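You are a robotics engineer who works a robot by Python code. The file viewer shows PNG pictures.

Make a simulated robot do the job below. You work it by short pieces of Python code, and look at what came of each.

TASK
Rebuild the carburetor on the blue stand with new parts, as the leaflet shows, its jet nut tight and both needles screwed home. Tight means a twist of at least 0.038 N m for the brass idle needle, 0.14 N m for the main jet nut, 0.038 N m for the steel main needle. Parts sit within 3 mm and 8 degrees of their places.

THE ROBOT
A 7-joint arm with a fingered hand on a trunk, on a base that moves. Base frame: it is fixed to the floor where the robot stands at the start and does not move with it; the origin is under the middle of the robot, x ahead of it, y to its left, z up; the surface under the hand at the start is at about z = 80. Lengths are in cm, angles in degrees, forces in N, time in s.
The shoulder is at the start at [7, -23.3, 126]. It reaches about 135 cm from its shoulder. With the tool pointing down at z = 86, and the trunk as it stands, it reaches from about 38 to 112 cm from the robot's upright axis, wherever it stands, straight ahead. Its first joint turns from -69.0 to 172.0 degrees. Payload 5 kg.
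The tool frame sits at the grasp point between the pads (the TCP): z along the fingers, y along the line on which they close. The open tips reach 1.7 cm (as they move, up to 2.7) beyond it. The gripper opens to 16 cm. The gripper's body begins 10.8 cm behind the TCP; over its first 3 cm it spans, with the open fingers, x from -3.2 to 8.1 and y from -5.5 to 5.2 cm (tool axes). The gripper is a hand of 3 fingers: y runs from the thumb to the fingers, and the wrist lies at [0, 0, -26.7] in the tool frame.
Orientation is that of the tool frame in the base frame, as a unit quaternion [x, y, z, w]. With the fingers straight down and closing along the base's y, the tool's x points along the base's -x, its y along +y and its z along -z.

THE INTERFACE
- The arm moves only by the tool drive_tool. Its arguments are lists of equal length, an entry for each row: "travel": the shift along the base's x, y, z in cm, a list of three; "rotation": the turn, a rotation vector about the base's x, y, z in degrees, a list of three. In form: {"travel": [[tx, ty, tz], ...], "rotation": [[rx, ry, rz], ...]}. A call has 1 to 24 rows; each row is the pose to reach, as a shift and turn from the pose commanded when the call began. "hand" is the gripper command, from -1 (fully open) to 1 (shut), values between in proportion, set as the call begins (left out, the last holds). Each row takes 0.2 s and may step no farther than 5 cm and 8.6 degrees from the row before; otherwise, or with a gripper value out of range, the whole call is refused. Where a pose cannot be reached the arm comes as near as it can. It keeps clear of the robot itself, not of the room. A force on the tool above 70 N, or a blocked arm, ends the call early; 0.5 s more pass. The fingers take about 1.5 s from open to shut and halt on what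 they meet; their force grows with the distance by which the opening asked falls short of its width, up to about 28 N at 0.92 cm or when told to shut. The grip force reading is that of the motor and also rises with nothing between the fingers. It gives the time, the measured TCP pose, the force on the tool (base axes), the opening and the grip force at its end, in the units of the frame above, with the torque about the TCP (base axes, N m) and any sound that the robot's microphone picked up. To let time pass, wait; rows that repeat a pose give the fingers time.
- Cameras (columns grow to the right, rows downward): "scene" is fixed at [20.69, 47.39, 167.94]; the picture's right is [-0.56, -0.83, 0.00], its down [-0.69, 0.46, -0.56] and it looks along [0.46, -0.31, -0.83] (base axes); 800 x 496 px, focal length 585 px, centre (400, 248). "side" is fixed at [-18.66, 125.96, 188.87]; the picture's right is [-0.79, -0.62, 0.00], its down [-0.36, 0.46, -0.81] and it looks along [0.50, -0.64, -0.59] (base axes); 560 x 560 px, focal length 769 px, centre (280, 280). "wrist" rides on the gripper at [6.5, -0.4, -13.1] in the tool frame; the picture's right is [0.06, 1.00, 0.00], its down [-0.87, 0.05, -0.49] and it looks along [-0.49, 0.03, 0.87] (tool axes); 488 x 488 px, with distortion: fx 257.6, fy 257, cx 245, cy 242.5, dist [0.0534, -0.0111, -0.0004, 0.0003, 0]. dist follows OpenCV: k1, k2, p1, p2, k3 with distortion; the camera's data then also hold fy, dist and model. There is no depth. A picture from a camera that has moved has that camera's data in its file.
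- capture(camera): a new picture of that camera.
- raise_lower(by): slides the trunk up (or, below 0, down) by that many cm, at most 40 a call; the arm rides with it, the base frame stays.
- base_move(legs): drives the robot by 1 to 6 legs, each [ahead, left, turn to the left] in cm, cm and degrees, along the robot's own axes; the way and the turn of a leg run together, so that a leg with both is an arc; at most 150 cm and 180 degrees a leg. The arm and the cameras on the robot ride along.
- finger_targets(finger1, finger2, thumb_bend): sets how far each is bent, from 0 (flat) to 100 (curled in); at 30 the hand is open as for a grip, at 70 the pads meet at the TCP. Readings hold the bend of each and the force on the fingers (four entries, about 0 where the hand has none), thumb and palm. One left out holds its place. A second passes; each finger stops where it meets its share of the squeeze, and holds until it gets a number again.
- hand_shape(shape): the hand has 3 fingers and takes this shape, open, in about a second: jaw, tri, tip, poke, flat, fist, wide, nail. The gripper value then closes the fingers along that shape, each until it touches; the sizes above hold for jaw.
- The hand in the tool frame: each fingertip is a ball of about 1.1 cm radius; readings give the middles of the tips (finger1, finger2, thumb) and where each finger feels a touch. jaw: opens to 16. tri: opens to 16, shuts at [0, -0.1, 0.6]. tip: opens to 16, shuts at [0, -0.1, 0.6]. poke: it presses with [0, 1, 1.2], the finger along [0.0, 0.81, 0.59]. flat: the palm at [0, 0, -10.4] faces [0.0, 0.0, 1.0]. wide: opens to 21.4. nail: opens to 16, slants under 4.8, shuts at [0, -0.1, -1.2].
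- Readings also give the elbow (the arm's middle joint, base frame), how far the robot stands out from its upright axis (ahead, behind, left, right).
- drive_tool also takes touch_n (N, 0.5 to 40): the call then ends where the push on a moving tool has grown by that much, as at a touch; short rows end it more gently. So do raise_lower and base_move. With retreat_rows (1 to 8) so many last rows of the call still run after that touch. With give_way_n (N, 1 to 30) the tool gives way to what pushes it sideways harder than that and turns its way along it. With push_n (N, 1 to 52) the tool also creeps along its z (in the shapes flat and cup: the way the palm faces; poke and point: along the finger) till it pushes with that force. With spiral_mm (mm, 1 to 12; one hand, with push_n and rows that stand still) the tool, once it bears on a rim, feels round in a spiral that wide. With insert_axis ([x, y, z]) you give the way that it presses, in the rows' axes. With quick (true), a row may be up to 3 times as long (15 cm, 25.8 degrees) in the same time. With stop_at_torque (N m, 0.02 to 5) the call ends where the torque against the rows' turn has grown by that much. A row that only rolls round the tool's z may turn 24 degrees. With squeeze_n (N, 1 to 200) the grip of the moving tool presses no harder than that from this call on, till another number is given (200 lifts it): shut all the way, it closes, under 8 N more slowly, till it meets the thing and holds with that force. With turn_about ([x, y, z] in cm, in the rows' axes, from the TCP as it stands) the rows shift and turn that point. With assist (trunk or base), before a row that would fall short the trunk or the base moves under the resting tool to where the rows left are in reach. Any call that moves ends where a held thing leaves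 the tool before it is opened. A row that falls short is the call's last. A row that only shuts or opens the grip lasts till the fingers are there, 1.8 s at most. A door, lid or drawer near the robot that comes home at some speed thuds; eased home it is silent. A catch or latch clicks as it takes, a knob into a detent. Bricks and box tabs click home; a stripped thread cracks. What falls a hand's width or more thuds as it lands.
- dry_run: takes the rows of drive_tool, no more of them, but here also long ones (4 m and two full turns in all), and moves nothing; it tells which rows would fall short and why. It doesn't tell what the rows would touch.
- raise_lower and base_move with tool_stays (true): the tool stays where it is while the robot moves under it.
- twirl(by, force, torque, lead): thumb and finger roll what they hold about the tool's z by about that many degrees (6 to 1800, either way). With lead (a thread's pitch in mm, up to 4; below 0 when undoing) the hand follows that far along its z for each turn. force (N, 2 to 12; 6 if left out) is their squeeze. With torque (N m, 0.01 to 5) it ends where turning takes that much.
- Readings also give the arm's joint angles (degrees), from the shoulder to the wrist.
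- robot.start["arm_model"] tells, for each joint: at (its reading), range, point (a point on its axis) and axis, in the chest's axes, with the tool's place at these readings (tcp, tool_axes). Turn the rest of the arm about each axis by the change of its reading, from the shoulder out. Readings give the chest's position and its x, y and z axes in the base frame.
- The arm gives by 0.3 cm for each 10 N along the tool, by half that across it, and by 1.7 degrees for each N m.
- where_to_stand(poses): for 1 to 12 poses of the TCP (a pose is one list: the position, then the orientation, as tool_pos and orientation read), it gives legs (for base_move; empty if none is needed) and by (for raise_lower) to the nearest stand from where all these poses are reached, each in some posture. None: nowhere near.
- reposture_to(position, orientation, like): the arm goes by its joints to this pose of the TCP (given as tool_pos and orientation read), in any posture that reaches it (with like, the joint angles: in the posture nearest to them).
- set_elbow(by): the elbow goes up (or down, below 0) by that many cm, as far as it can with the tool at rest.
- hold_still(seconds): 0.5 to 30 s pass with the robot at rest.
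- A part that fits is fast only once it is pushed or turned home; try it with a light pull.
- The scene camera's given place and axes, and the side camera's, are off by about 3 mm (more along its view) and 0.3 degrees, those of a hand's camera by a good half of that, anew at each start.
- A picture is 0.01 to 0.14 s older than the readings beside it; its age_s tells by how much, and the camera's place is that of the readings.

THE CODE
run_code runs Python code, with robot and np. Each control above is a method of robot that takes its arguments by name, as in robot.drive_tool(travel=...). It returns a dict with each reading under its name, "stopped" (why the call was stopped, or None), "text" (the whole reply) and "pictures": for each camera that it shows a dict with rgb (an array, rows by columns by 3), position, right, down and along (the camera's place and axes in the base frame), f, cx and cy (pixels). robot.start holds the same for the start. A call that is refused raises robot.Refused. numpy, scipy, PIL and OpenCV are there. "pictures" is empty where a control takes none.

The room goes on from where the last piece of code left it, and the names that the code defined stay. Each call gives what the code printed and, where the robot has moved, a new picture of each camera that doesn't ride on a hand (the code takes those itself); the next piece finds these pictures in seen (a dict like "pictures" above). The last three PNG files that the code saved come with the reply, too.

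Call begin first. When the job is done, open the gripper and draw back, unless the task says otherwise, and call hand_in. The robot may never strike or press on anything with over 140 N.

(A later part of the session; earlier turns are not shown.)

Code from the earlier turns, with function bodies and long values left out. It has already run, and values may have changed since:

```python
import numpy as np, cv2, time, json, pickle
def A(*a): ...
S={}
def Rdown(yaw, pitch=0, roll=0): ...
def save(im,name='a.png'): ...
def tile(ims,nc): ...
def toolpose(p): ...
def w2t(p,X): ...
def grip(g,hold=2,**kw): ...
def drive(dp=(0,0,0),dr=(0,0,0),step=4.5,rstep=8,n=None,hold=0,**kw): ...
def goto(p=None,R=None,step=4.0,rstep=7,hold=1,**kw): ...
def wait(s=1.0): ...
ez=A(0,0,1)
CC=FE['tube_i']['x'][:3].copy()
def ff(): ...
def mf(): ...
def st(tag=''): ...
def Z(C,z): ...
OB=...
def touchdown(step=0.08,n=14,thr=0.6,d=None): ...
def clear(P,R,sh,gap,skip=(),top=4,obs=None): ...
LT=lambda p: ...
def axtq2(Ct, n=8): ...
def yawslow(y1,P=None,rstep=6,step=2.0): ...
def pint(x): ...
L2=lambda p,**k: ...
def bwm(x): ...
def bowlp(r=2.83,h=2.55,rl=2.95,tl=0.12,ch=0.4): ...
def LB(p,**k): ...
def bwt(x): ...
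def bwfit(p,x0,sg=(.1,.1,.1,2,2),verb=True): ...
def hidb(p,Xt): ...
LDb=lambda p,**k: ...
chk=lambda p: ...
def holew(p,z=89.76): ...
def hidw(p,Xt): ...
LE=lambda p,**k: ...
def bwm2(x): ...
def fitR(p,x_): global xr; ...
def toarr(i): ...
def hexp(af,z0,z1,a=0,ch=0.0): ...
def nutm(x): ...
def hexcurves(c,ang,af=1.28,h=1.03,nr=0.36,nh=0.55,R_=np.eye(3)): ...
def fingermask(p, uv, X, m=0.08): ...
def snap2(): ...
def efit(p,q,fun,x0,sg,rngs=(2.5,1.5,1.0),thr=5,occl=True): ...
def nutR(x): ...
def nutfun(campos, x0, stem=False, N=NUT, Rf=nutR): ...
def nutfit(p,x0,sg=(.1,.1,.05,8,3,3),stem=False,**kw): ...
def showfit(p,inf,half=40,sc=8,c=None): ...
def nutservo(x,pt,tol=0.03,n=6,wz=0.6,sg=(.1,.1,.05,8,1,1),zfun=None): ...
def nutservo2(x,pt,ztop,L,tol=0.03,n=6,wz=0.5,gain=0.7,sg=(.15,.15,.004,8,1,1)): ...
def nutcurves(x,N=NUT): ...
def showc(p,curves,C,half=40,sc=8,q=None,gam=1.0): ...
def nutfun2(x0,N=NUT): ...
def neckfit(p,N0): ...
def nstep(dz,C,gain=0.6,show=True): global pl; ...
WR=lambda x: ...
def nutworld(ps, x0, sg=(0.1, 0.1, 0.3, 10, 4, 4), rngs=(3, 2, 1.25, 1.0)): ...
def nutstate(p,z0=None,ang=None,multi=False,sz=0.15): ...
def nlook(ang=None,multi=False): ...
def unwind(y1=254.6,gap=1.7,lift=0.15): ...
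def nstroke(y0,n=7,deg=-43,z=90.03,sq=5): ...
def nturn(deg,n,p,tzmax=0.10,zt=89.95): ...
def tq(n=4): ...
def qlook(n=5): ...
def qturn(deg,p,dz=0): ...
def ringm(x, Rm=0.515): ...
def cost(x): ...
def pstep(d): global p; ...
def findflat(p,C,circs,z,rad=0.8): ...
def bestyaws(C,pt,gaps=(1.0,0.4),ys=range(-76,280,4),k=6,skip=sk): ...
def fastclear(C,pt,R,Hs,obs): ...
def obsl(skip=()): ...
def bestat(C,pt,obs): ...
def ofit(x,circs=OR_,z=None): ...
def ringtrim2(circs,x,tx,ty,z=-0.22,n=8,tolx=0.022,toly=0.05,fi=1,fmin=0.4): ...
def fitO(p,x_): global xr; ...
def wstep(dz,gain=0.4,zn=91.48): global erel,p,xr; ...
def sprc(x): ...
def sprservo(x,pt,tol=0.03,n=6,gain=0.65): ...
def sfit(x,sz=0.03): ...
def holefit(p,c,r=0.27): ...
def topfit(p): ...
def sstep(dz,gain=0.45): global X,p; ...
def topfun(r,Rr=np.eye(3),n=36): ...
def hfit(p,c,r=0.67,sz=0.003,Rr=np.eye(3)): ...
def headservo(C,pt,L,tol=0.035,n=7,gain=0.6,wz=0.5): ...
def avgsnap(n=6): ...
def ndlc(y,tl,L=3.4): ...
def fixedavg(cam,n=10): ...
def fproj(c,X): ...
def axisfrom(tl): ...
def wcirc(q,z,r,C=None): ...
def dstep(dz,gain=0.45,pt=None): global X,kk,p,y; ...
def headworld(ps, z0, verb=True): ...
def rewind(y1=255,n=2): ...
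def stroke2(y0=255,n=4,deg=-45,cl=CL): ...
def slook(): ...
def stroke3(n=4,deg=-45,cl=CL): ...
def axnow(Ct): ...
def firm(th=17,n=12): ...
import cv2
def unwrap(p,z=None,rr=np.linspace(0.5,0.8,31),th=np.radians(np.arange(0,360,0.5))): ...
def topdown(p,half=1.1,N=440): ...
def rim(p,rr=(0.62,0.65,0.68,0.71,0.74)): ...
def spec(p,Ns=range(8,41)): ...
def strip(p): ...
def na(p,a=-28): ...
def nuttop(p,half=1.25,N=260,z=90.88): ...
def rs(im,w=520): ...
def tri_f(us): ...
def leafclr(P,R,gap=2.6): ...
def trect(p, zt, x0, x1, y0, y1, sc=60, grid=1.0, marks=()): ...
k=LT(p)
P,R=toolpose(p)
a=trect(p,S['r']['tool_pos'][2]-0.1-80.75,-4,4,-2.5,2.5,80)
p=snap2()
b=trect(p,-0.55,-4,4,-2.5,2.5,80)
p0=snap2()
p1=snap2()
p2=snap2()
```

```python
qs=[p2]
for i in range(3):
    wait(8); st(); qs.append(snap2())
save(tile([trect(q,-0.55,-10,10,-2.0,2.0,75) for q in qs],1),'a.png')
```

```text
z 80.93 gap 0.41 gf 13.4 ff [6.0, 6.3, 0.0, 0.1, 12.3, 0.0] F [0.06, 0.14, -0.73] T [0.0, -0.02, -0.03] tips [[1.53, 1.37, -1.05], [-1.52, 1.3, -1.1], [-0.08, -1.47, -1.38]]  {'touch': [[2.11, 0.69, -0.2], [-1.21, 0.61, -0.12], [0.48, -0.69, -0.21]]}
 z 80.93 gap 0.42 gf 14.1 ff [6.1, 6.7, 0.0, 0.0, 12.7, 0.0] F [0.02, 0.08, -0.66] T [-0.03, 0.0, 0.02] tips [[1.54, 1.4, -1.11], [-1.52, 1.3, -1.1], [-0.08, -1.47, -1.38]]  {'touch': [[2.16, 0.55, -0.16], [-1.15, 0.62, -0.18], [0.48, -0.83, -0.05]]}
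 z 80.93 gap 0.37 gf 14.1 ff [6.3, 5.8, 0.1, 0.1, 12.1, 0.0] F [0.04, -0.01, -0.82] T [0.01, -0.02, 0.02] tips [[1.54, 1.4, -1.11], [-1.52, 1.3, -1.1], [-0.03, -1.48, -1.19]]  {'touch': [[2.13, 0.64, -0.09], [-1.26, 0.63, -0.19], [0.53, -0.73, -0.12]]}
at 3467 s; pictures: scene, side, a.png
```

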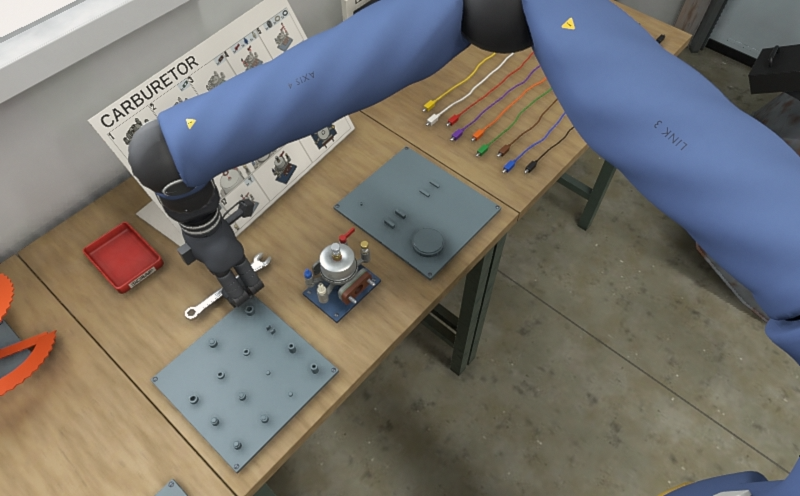

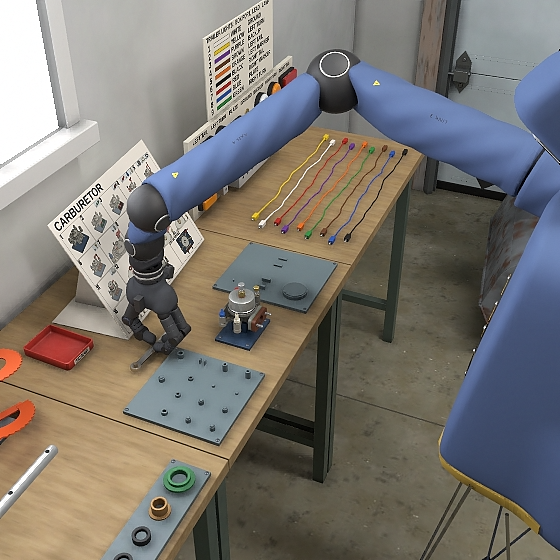

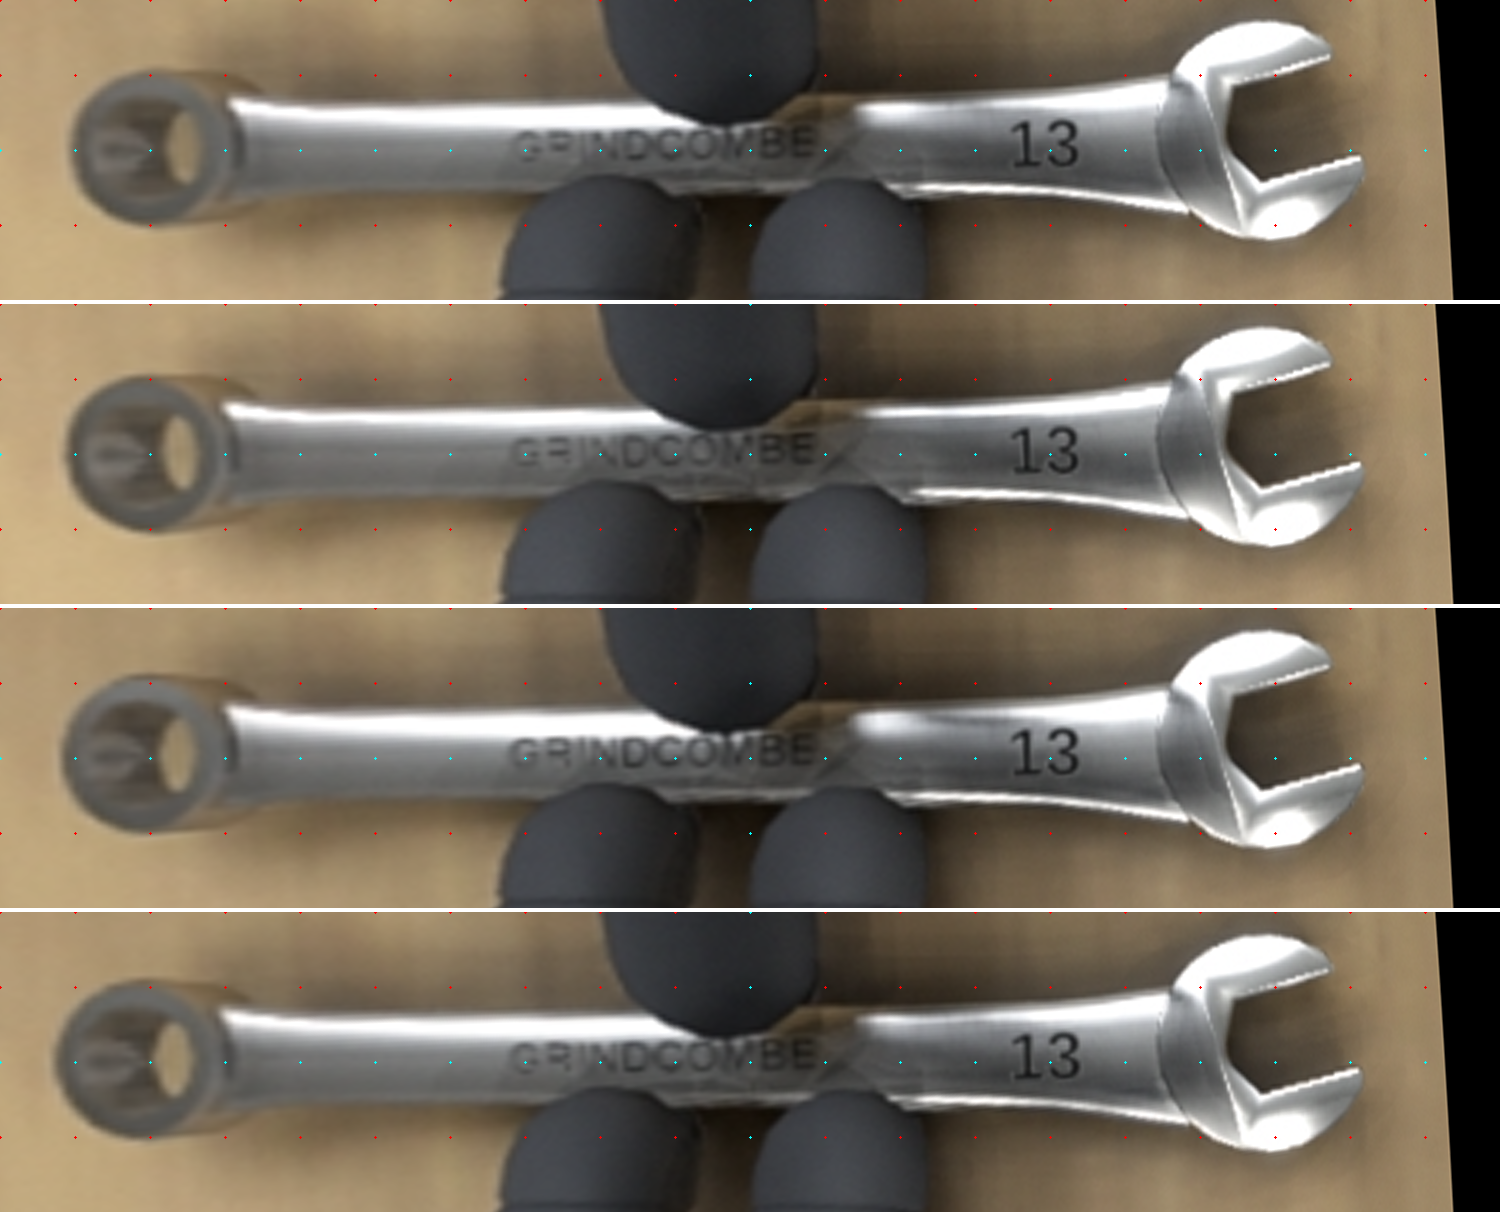

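```python
JC=A(7.1,-0.21,-0.4); JA=-14.0   # nut's place in the jaw and the jaw's direction, tool frame
def wpose(yaw,back,z):
    R=Rdown(yaw); u=R@A(np.cos(np.radians(JA)),np.sin(np.radians(JA)),0)
    return Z(CC-back*u-R@A(JC[0],JC[1],0),z),R
for y in (206,186,166):
    P,R=wpose(y,0,90.15); print(y,P.round(2),clear(P,R,'nail',0.6,top=3))
P,R=wpose(206,2.6,90.15); print(clear(P,R,'nail',0.6,top=3))
drive((0,0,3),step=0.6,hold=1); st()
goto(A(76,43.4,90),None,step=1.2); goto(A(70,41,95),None,step=1.2); st()
P,R=wpose(206,3.0,95)
yawslow(150,A(62,35,95),rstep=4,step=1.2); yawslow(206,P,rstep=4,step=1.2); drive(hold=2); st()
p=snap2(); print(LE(p),w2t(p,Z(CC,90.9)))
save(np.ascontiguousarray(cv2.resize(p['rgb'],None,fx=2.5,fy=2.5,interpolation=cv2.INTER_CUBIC)[::-1,::-1]),'a.png')
```

```text
206 [62.42 24.18 90.15] [(2.22, 'bowlC', 0), (3.28, 'idlN', 0), (3.55, 'floatC', 0)]
186 [61.67 26.53 90.15] [(2.22, 'bowlC', 0), (3.55, 'floatC', 0), (3.61, 'ringC', 0)]
166 [61.77 29.   90.15] [(2.22, 'bowlC', 0), (3.38, 'crmN', 2), (3.55, 'floatC', 0)]
[(4.69, 'bowlC', 0), (4.7, 'flange', 0), (5.21, 'idlN', 0)]
 z 83.9 gap 0.37 gf 13.6 ff [6.4, 5.6, 0.0, 0.0, 12.0, 0.0] F [1.1, -0.1, -1.4] T [0.0, 0.0, 0.02] tips [[1.54, 1.4, -1.11], [-1.52, 1.3, -1.1], [0.05, -1.62, -1.19]]  {'touch': [[2.02, 0.54, -0.09], [-1.25, 0.64, -0.2], [0.46, -0.75, -0.03]]}
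 z 94.92 gap 0.36 gf 13.7 ff [6.8, 5.8, 0.0, 0.0, 12.7, 0.0] F [-0.2, -0.1, -1.7] T [-0.04, 0.01, 0.01] tips [[1.54, 1.4, -1.11], [-1.52, 1.3, -1.1], [0.05, -1.5, -1.12]]  {'touch': [[2.09, 0.62, -0.17], [-1.27, 0.64, -0.11], [0.5, -0.84, -0.08]]}
 z 95.08 gap 0.36 gf 13.9 ff [6.2, 6.1, 0.1, 0.1, 12.5, 0.0] F [-0.02, 0.22, -0.55] T [-0.02, 0.0, 0.04] tips [[1.52, 1.42, -1.1], [-1.49, 1.23, -1.0], [-0.04, -1.54, -1.29]]  {'touch': [[2.13, 0.67, -0.11], [-1.28, 0.56, -0.12], [0.53, -0.64, -0.18]]}
7 [ 9.968 -0.78   4.119]
at 3480 s; pictures: scene, side, a.png
```

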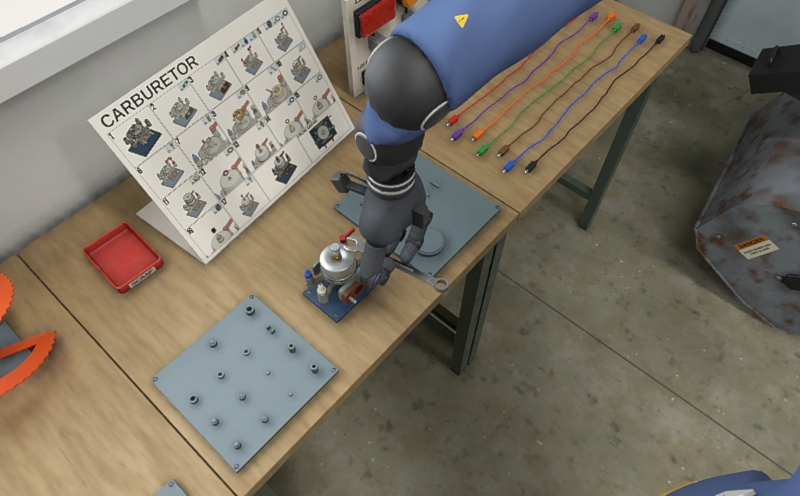

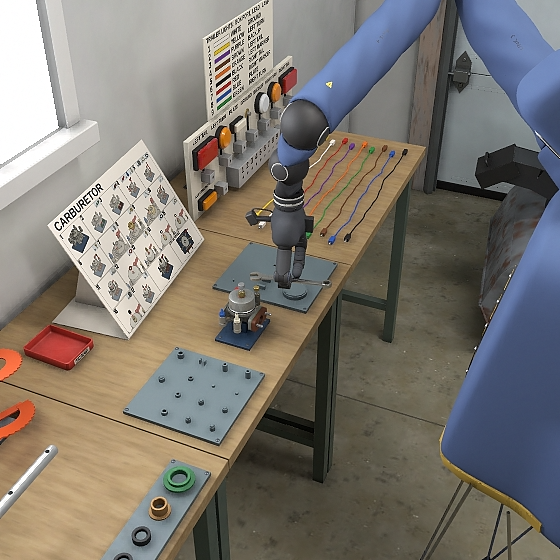

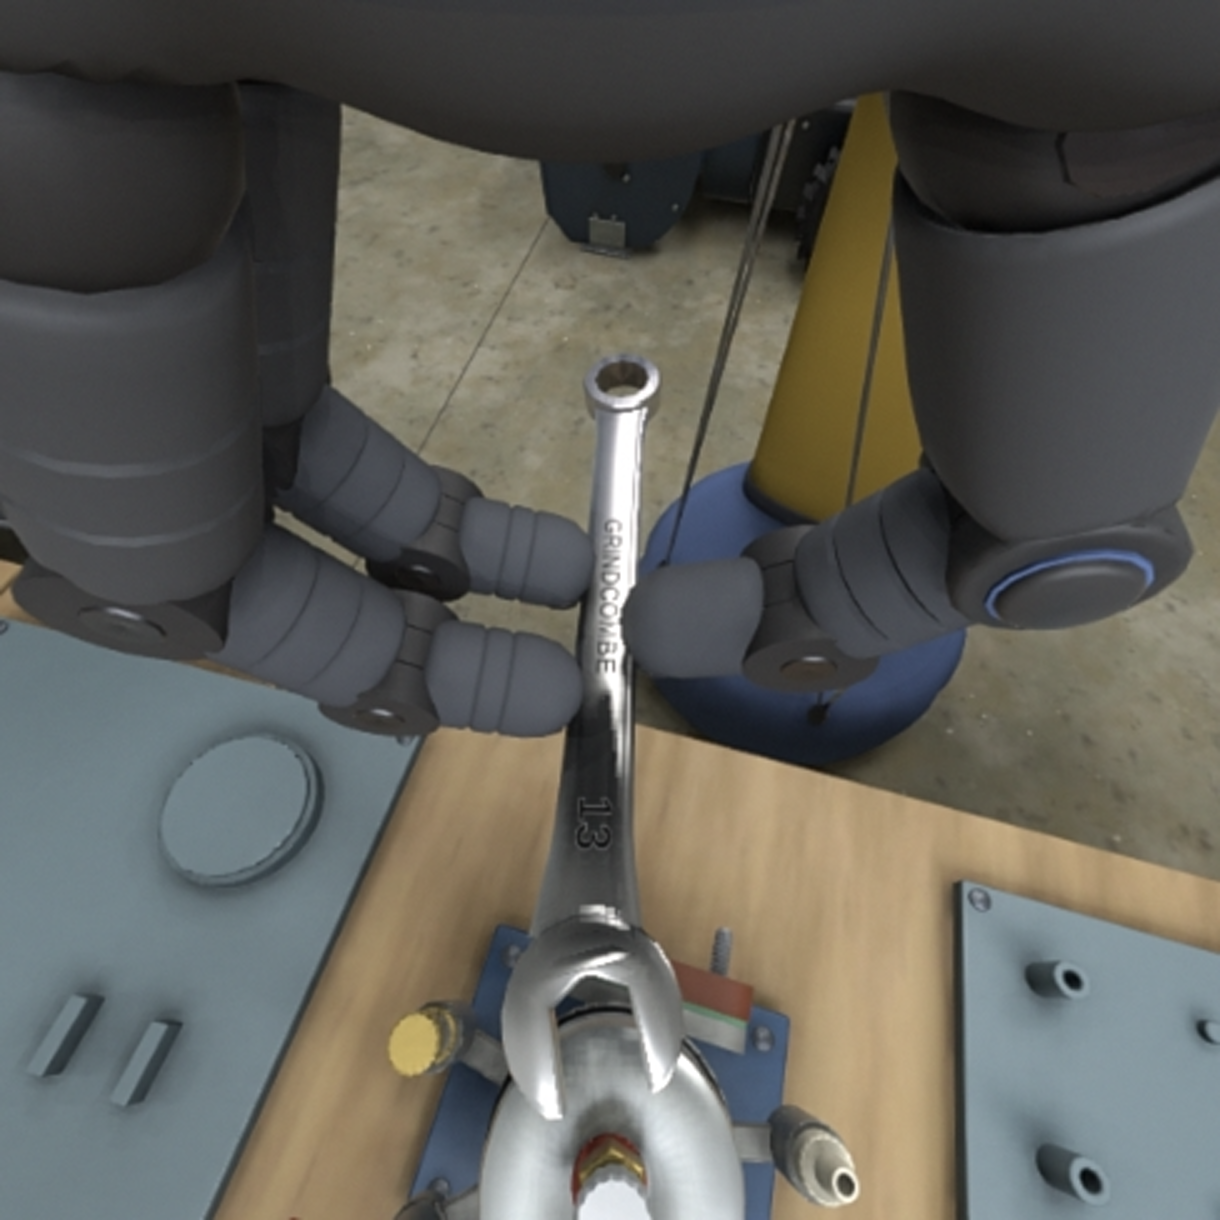

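```python
def hexw(a,z,af=1.3,n=12):
    t=np.radians(a+30+60*np.arange(7)); r=af/np.sqrt(3); V=np.c_[r*np.cos(t),r*np.sin(t),0*t]
    return Z(CC,z)+np.vstack([V[i]+(V[i+1]-V[i])*s for i in range(6) for s in np.linspace(0,1,n,endpoint=False)])
def hexview(p,angs,z=90.9):
    c=w2t(p,Z(CC,z)); o=[]
    for a in angs:
        M=np.array([w2t(p,X) for X in hexw(a,z,n=4)]) if a is not None else []
        o.append(trect(p,c[2],c[0]-1.6,c[0]+0.6,c[1]-1.3,c[1]+1.3,170,0,[(M,(0,255,0))]))
    return o
save(tile(hexview(p,(None,-56,-50,-44)),4),'a.png')
save(tile([trect(q,-0.55,4.5,9,-2,2,170,0.5) for q in (p0,p)],2),'b.png')
print(toolpose(p0)[0] if 'd' in p0 else p0['tp'])
```

```text
[79.42 43.16 80.23]
at 3480 s; pictures: a.png, b.png
```

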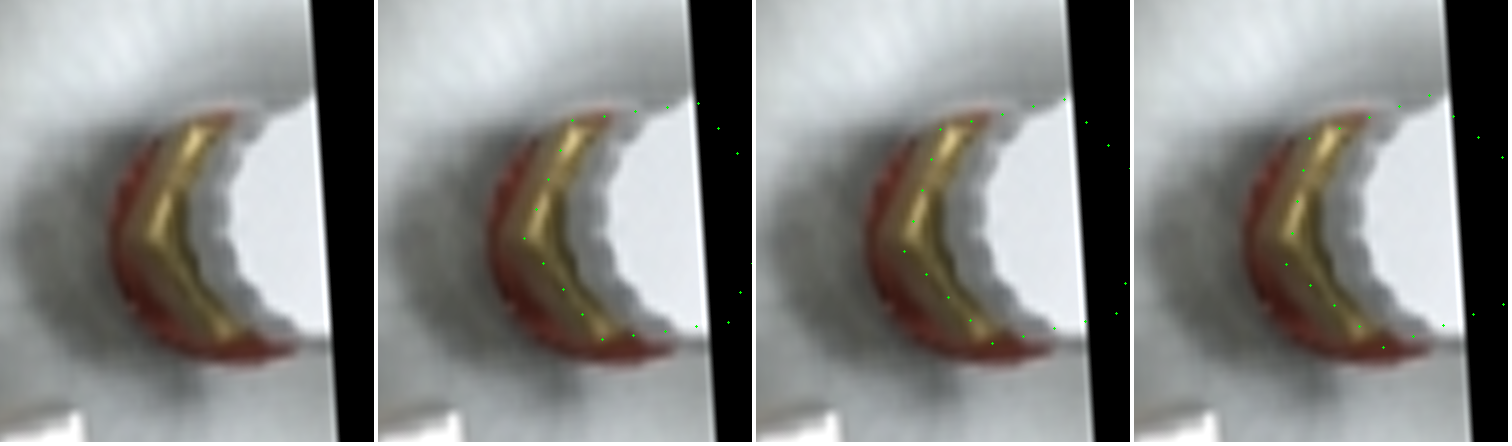

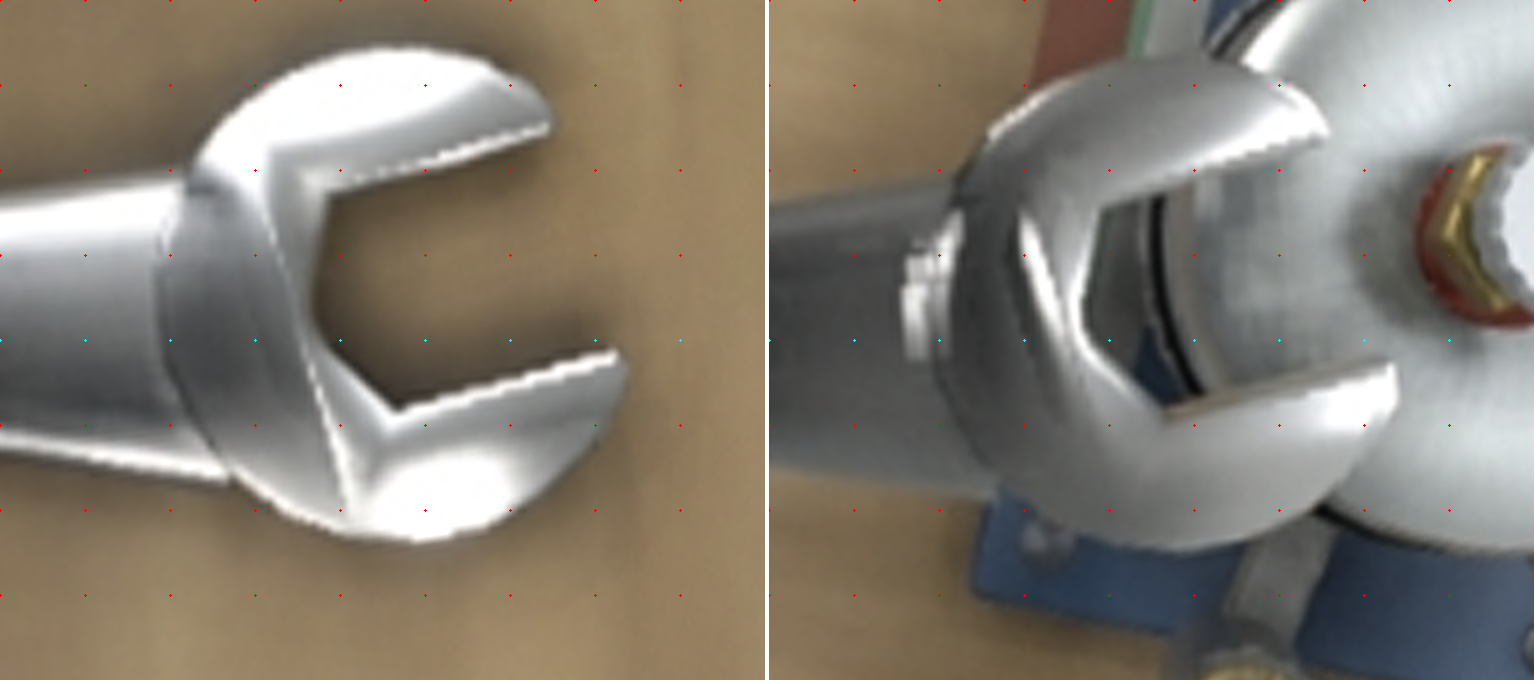

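```python
JC=A(7.08,-0.26,-0.4); JA=-14.3; UJ=A(np.cos(np.radians(JA)),np.sin(np.radians(JA)),0); VJ=A(-UJ[1],UJ[0],0)
def wlook(n=1):
    p=snap2(); p['k']=LE(p); c=w2t(p,Z(CC,90.5))-JC; P,R=toolpose(p); p['c']=A(c@UJ,c@VJ,c[2]); p['yw']=np.degrees(np.arctan2(-R[1,0],-R[0,0]))%360
    print('yaw %.1f'%p['yw'],p['k'],'nut from jaw (along,across,down)',p['c'].round(2),'up',(R@ez).round(3),'ff',[ff()[k] for k in(0,1,4)],'F',mf(),S['r'].get('sound') or '',S['r']['stopped'] or ''); return p
def wservo(back,dz=0,tol=0.05,n=5):
    for i in range(n):
        p=wlook(); e=p['c']-A(back,0,dz)
        if np.linalg.norm(e*A(0.5,1,0.7))<tol or i==n-1: break
        d=S['cR']@(UJ*e[0]+VJ*e[1]+ez*e[2])*(0.9 if np.linalg.norm(e)>0.3 else 0.6); drive(d,step=0.5,hold=2)
    return p
def wview(p,a=None,sc=150):
    c=w2t(p,Z(CC,90.8)); M=np.array([w2t(p,X) for X in hexw(a,90.8,n=4)]) if a is not None else []
    return trect(p,c[2],5.2,9.7,-2.1,1.5,sc,0,[(M,(0,255,0))])
P,R=wpose(201,2.3,95); goto(P,R,step=1,rstep=3); drive(hold=1)
P,R=wpose(201,2.2,92); goto(P,R,step=0.8); drive(hold=2)
p1=wservo(2.0,1.2,tol=0.1,n=3)
p2=wservo(1.8,0.0)
save(tile([wview(p1,-55),wview(p2,-55)],2),'b.png')
f=fixedavg('side',6); u=fproj(f,Z(CC,90.5))[0].round().astype(int)
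g=fixedavg('scene',6); v=fproj(g,Z(CC,90.5))[0].round().astype(int)
save(tile([cv2.resize(np.clip(f['rgb'][u[1]-30:u[1]+30,u[0]-30:u[0]+50],0,255).astype(np.uint8),None,fx=9,fy=9,interpolation=cv2.INTER_CUBIC),cv2.resize(np.clip(g['rgb'][v[1]-30:v[1]+30,v[0]-30:v[0]+50],0,255).astype(np.uint8),None,fx=9,fy=9,interpolation=cv2.INTER_CUBIC)],2),'a.png')
```

```text
yaw 201.4 6 nut from jaw (along,across,down) [2.16 0.2  1.83] up [-0.003  0.003 -1.   ] ff [6.0, 5.5, 11.6] F [-0.11, -0.19, -0.98]  
yaw 201.4 6 nut from jaw (along,across,down) [ 2.08 -0.02  1.36] up [-0.001  0.002 -1.   ] ff [6.3, 5.4, 12.0] F [0.01, -0.1, -0.82]  
yaw 201.4 7 nut from jaw (along,across,down) [ 1.98 -0.04  1.19] up [-0.002  0.002 -1.   ] ff [6.3, 5.9, 12.1] F [0.83, 0.01, -0.7]  
yaw 201.4 7 nut from jaw (along,across,down) [ 1.98 -0.04  1.19] up [-0.002  0.002 -1.   ] ff [6.3, 5.9, 12.1] F [0.83, 0.01, -0.7]  
yaw 201.4 6 nut from jaw (along,across,down) [1.8  0.01 0.19] up [-0.002  0.002 -1.   ] ff [5.7, 6.5, 12.3] F [0.1, 0.52, -0.33]  
yaw 201.4 6 nut from jaw (along,across,down) [1.84 0.04 0.08] up [-0.     0.003 -1.   ] ff [6.5, 6.5, 12.7] F [0.64, 0.02, 0.21]  
yaw 201.4 6 nut from jaw (along,across,down) [1.77 0.02 0.07] up [-0.002  0.004 -1.   ] ff [6.6, 6.5, 12.8] F [0.39, -0.39, 0.52]  
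yaw 201.4 6 nut from jaw (along,across,down) [ 1.78 -0.    0.06] up [-0.002  0.004 -1.   ] ff [6.4, 6.3, 13.0] F [0.09, 0.64, 0.23]
at 3488 s; pictures: scene, side, b.png, a.png
```

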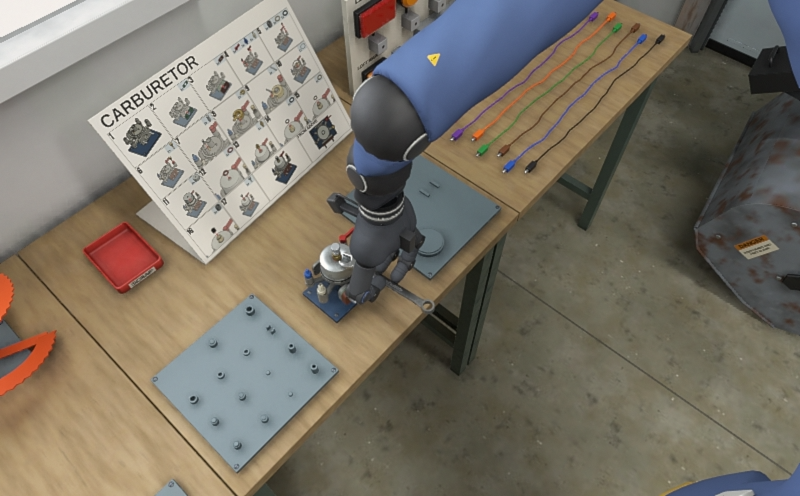

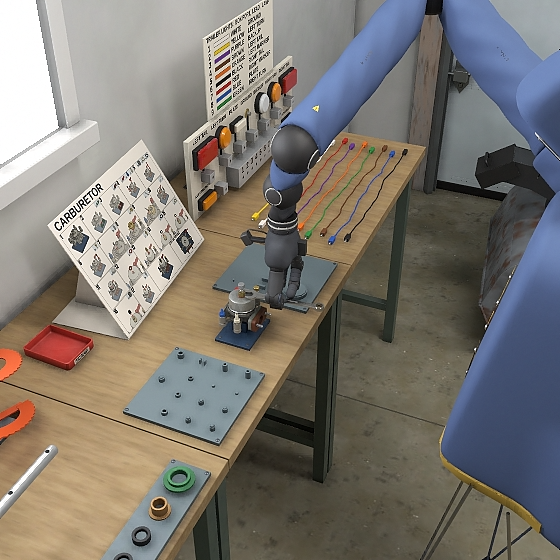

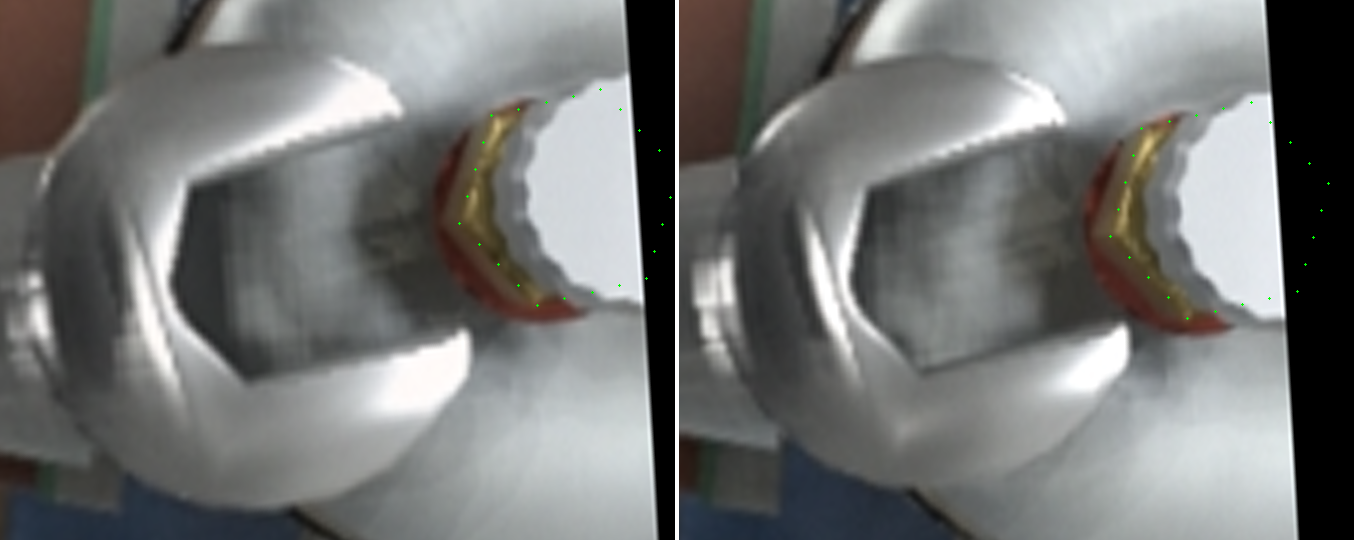

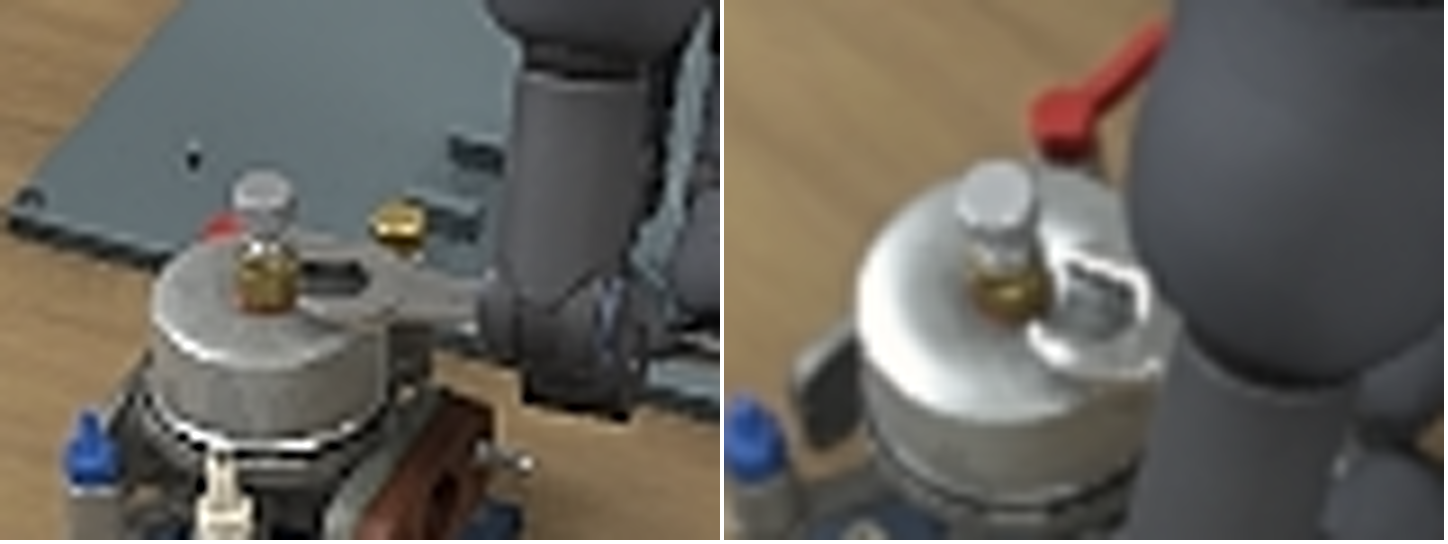

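```python
drive((0,0,0.25),step=0.15,hold=3)
p3=wlook(); print(axtq2(A(0,0,0),4))
save(tile([trect(q,-0.55,-10,10,-2.0,2.0,75) for q in (p0,p,p2,p3)],1),'a.png')
```

```text
yaw 201.4 6 nut from jaw (along,across,down) [1.84 0.01 0.24] up [-0.003  0.003 -1.   ] ff [5.9, 6.6, 12.5] F [-0.03, 0.0, -0.81]  
(0.005, array([ 0.1,  0.1, -0.7]))
at 3491 s; pictures: scene, side, a.png
```

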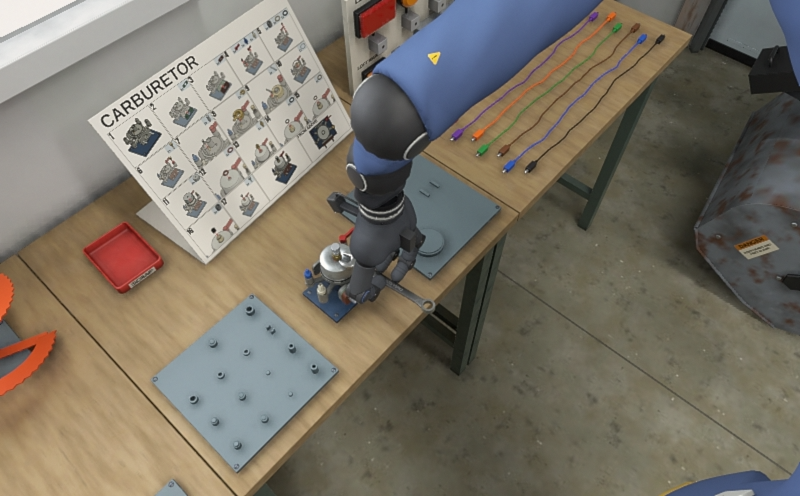

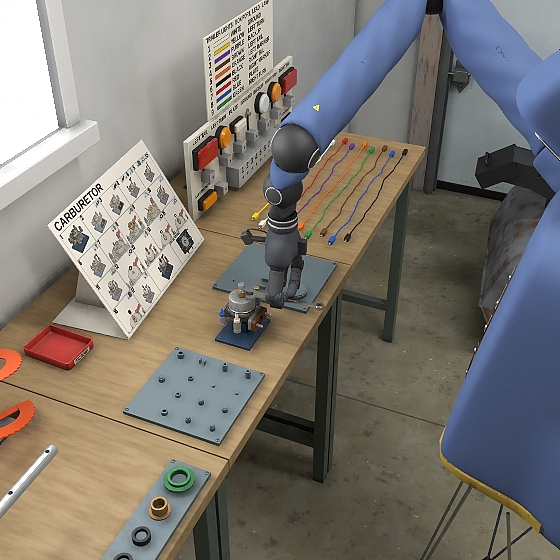

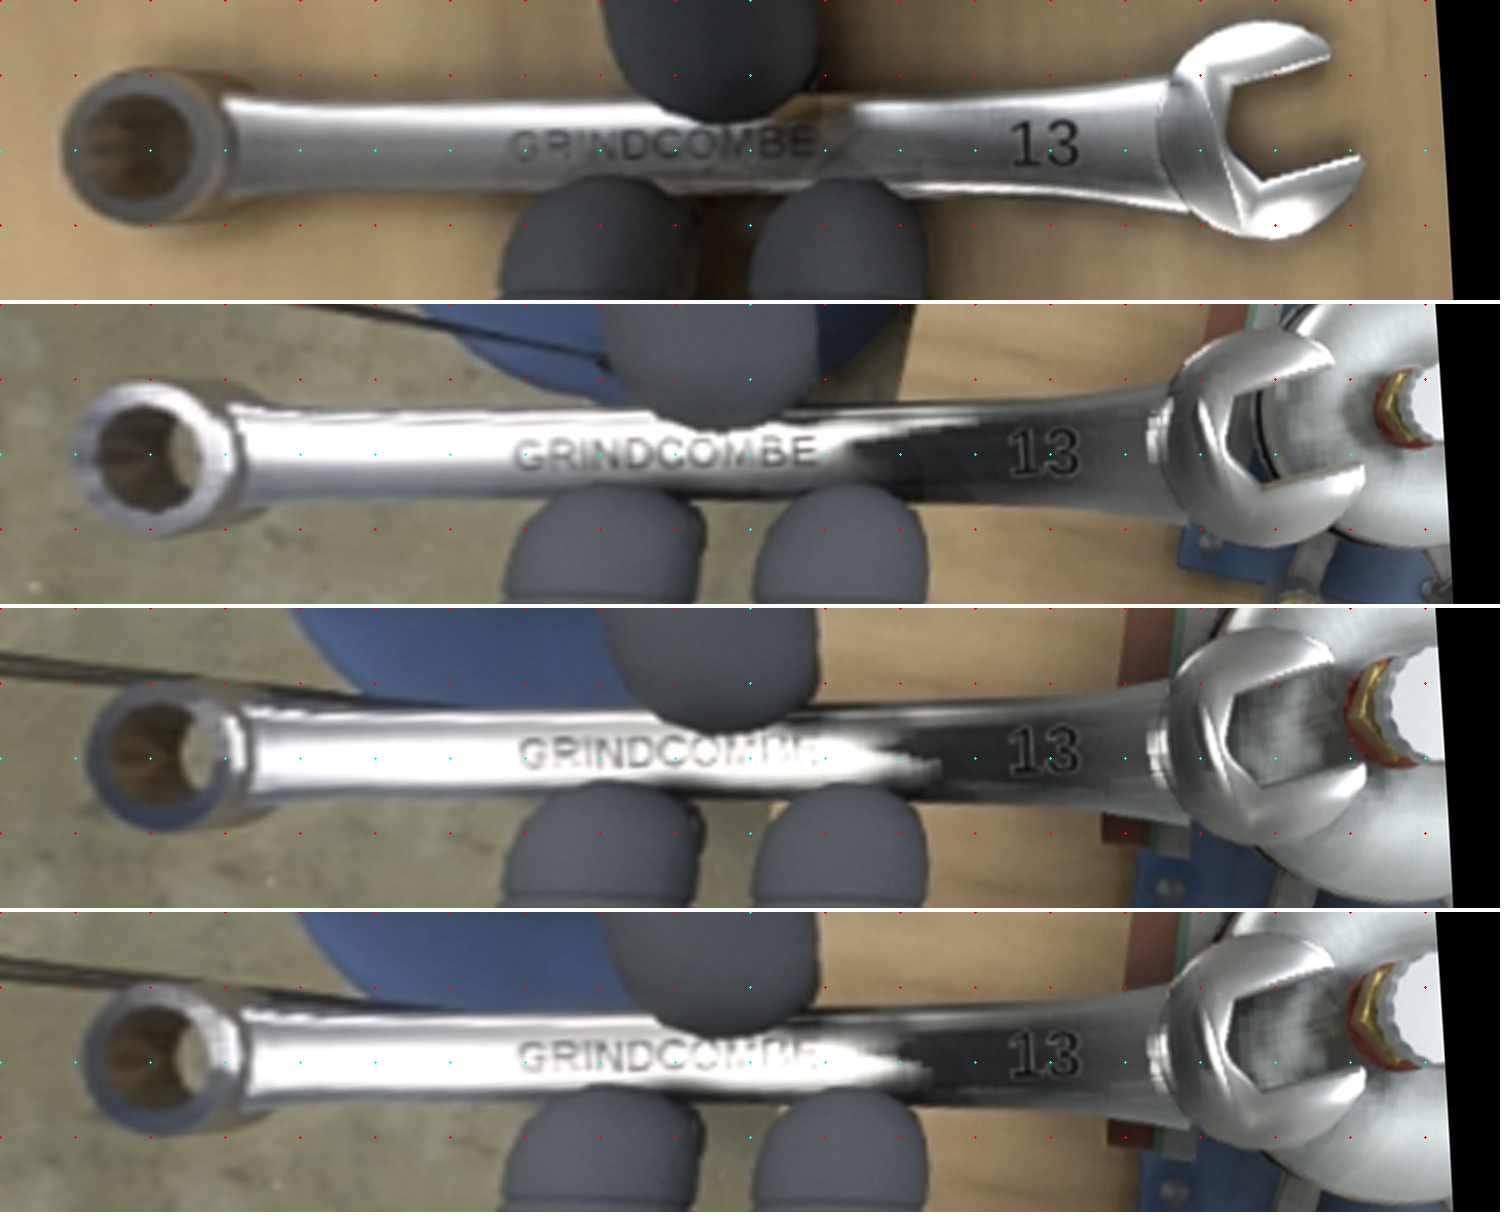

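```python
def wF():
    F=A(mf())-A(0,0,-0.74); Ft=S['cR'].T@F; return A(Ft@UJ,Ft@VJ,F[2])
pl_=[]; q=p3
for i in range(12):
    f=wF(); lat=np.clip(f[1]*0.02,-0.06,0.06) if abs(f[1])>0.8 else (np.clip(q['c'][1]*0.4,-0.04,0.04) if q['c'][0]>1.1 else 0)
    drive(S['cR']@(UJ*0.2+VJ*lat),hold=3); q=wlook(); pl_.append(q); f=wF(); print('     f',f.round(2))
    if f[0]<-3 or abs(f[1])>3 or abs(f[2])>1.2 or q['c'][0]<0.12: break
save(tile([wview(x,None,110) for x in pl_[-6:]],3),'b.png')
```

```text
yaw 201.4 5 nut from jaw (along,across,down) [ 1.63 -0.05  0.19] up [-0.004  0.002 -1.   ] ff [5.8, 7.6, 13.4] F [0.17, 0.25, -1.0]  
     f [ 0.28 -0.11 -0.26]
yaw 201.3 6 nut from jaw (along,across,down) [ 1.49 -0.05  0.26] up [-0.002  0.002 -1.   ] ff [6.5, 7.5, 13.1] F [-1.29, -1.31, -0.68]  
     f [-1.81  0.32  0.06]
yaw 201.2 6 nut from jaw (along,across,down) [ 1.22 -0.07  0.22] up [-0.002  0.004 -1.   ] ff [6.3, 7.7, 12.8] F [0.65, -0.86, -0.73]  
     f [0.03 1.08 0.01]
yaw 201.2 6 nut from jaw (along,across,down) [ 1.07 -0.04  0.27] up [-0.001  0.003 -1.   ] ff [5.9, 7.8, 12.6] F [-0.02, -1.33, -0.88]  
     f [-0.78  1.07 -0.14]
yaw 201.2 5 nut from jaw (along,across,down) [ 0.96 -0.03  0.22] up [-0.002  0.001 -1.   ] ff [7.7, 7.0, 13.4] F [-2.48, -2.47, 0.12]  
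     f [-3.45  0.58  0.86]
at 3495 s; pictures: scene, side, b.png
```

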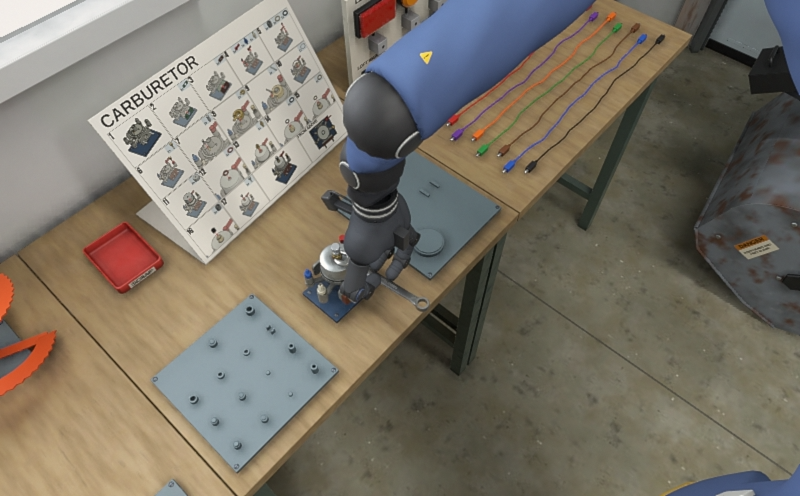

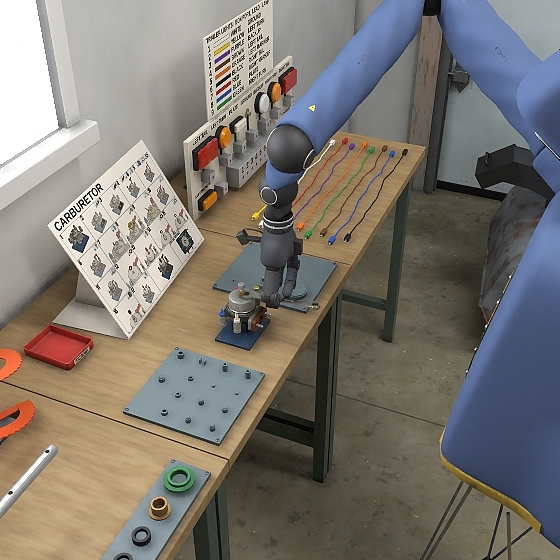

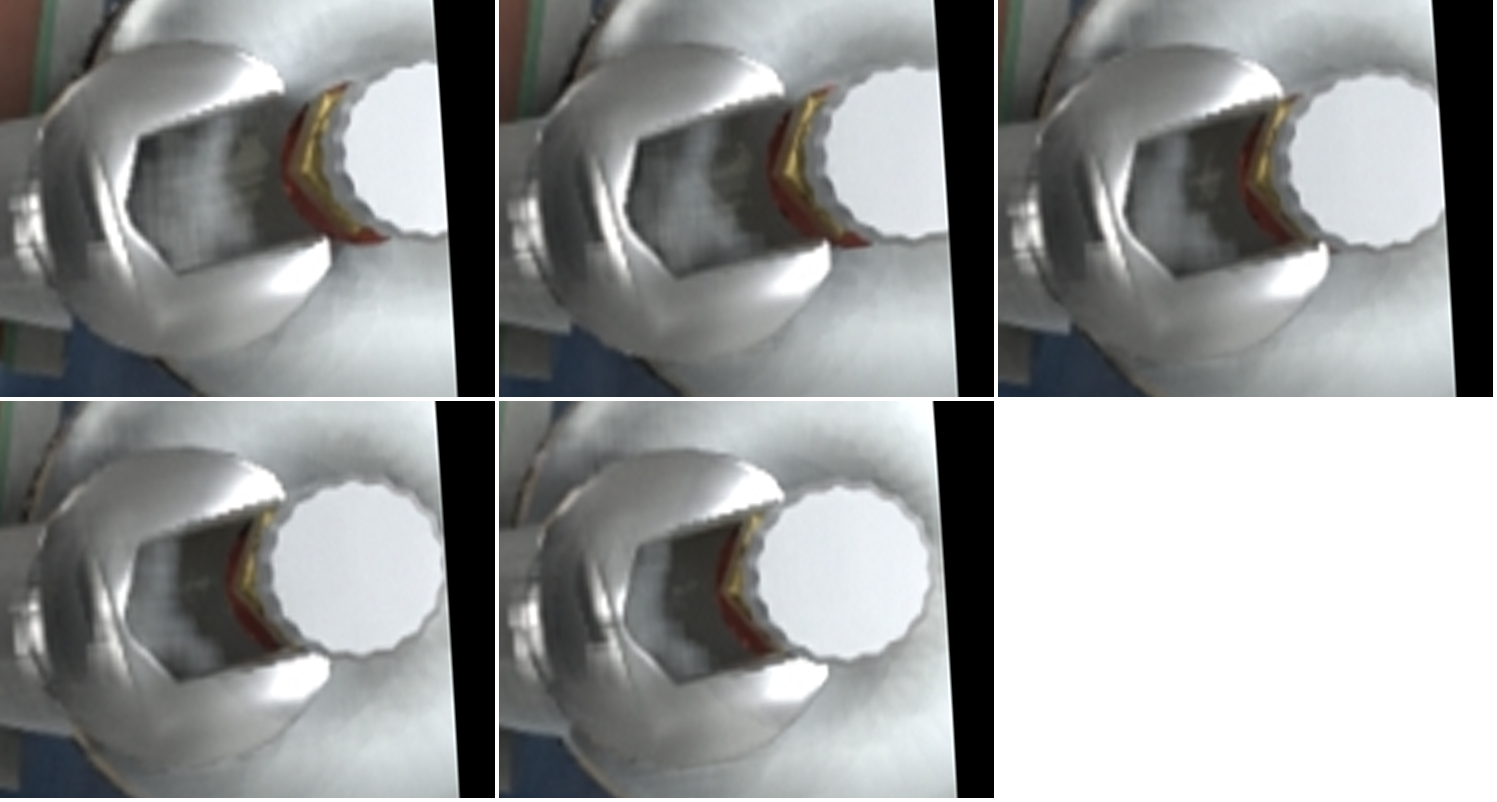

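```python
def wtq(n=4):
    # torque about the nut's axis (positive = resists a clockwise turn) from the wrist's force and torque
    o=[];F=[];snd=[]
    r_=S['cR']@A(JC[0]+CA[0]*UJ[0],JC[1]+CA[0]*UJ[1],0)
    for i in range(n):
        r=wait(0.5); f=A(r['mean force']); o.append(r['torque'][2]+np.cross(-r_/100,f)[2]); F.append(f)
        if r.get('sound'): print('SOUND',r['sound'])
    return round(float(np.mean(o)),3),np.mean(F,0).round(1)
CA=[0.96]
print(wtq(4),wF().round(2))
drive((0,0,0.1),hold=3); print(wtq(2),wF().round(2))
pl_=[]
for i in range(8):
    f=wF(); lat=np.clip(f[1]*0.02,-0.06,0.06) if abs(f[1])>0.8 else 0
    drive(S['cR']@(UJ*0.15+VJ*lat)+ez*np.clip(f[2]*0.05,-0.04,0.06),hold=3); q=wlook(); CA[0]=q['c'][0]; pl_.append(q); t=wtq(2); f=wF(); print('     f',f.round(2),t[0])
    if f[0]<-4.5 or abs(f[1])>3 or abs(f[2])>1.5 or q['c'][0]<0.12: break
save(tile([wview(x,None,110) for x in pl_[-6:]],3),'b.png')
```

```text
(-0.016, array([-2.9, -2.8, -0. ])) [-3.79  0.3   0.73]
(-0.052, array([-2.4, -1.9, -0.7])) [-2.98  0.04  0.01]
yaw 201.2 6 nut from jaw (along,across,down) [0.67 0.01 0.27] up [-0.004  0.003 -1.   ] ff [6.1, 7.0, 13.7] F [-1.85, -0.84, -0.4]  
     f [-0.22 -1.09  0.26] -0.129
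yaw 201.3 6 nut from jaw (along,across,down) [ 0.66 -0.    0.31] up [-0.005  0.002 -1.   ] ff [5.8, 7.2, 13.5] F [-2.81, -0.25, -0.97]  
     f [-2.47 -0.95 -0.45] -0.087
yaw 201.3 6 nut from jaw (along,across,down) [0.49 0.02 0.24] up [-0.004  0.002 -1.   ] ff [6.0, 6.3, 14.3] F [-5.45, -1.75, -0.68]  
     f [-5.36 -1.5   0.31] -0.069
at 3505 s; pictures: scene, side, b.png
```

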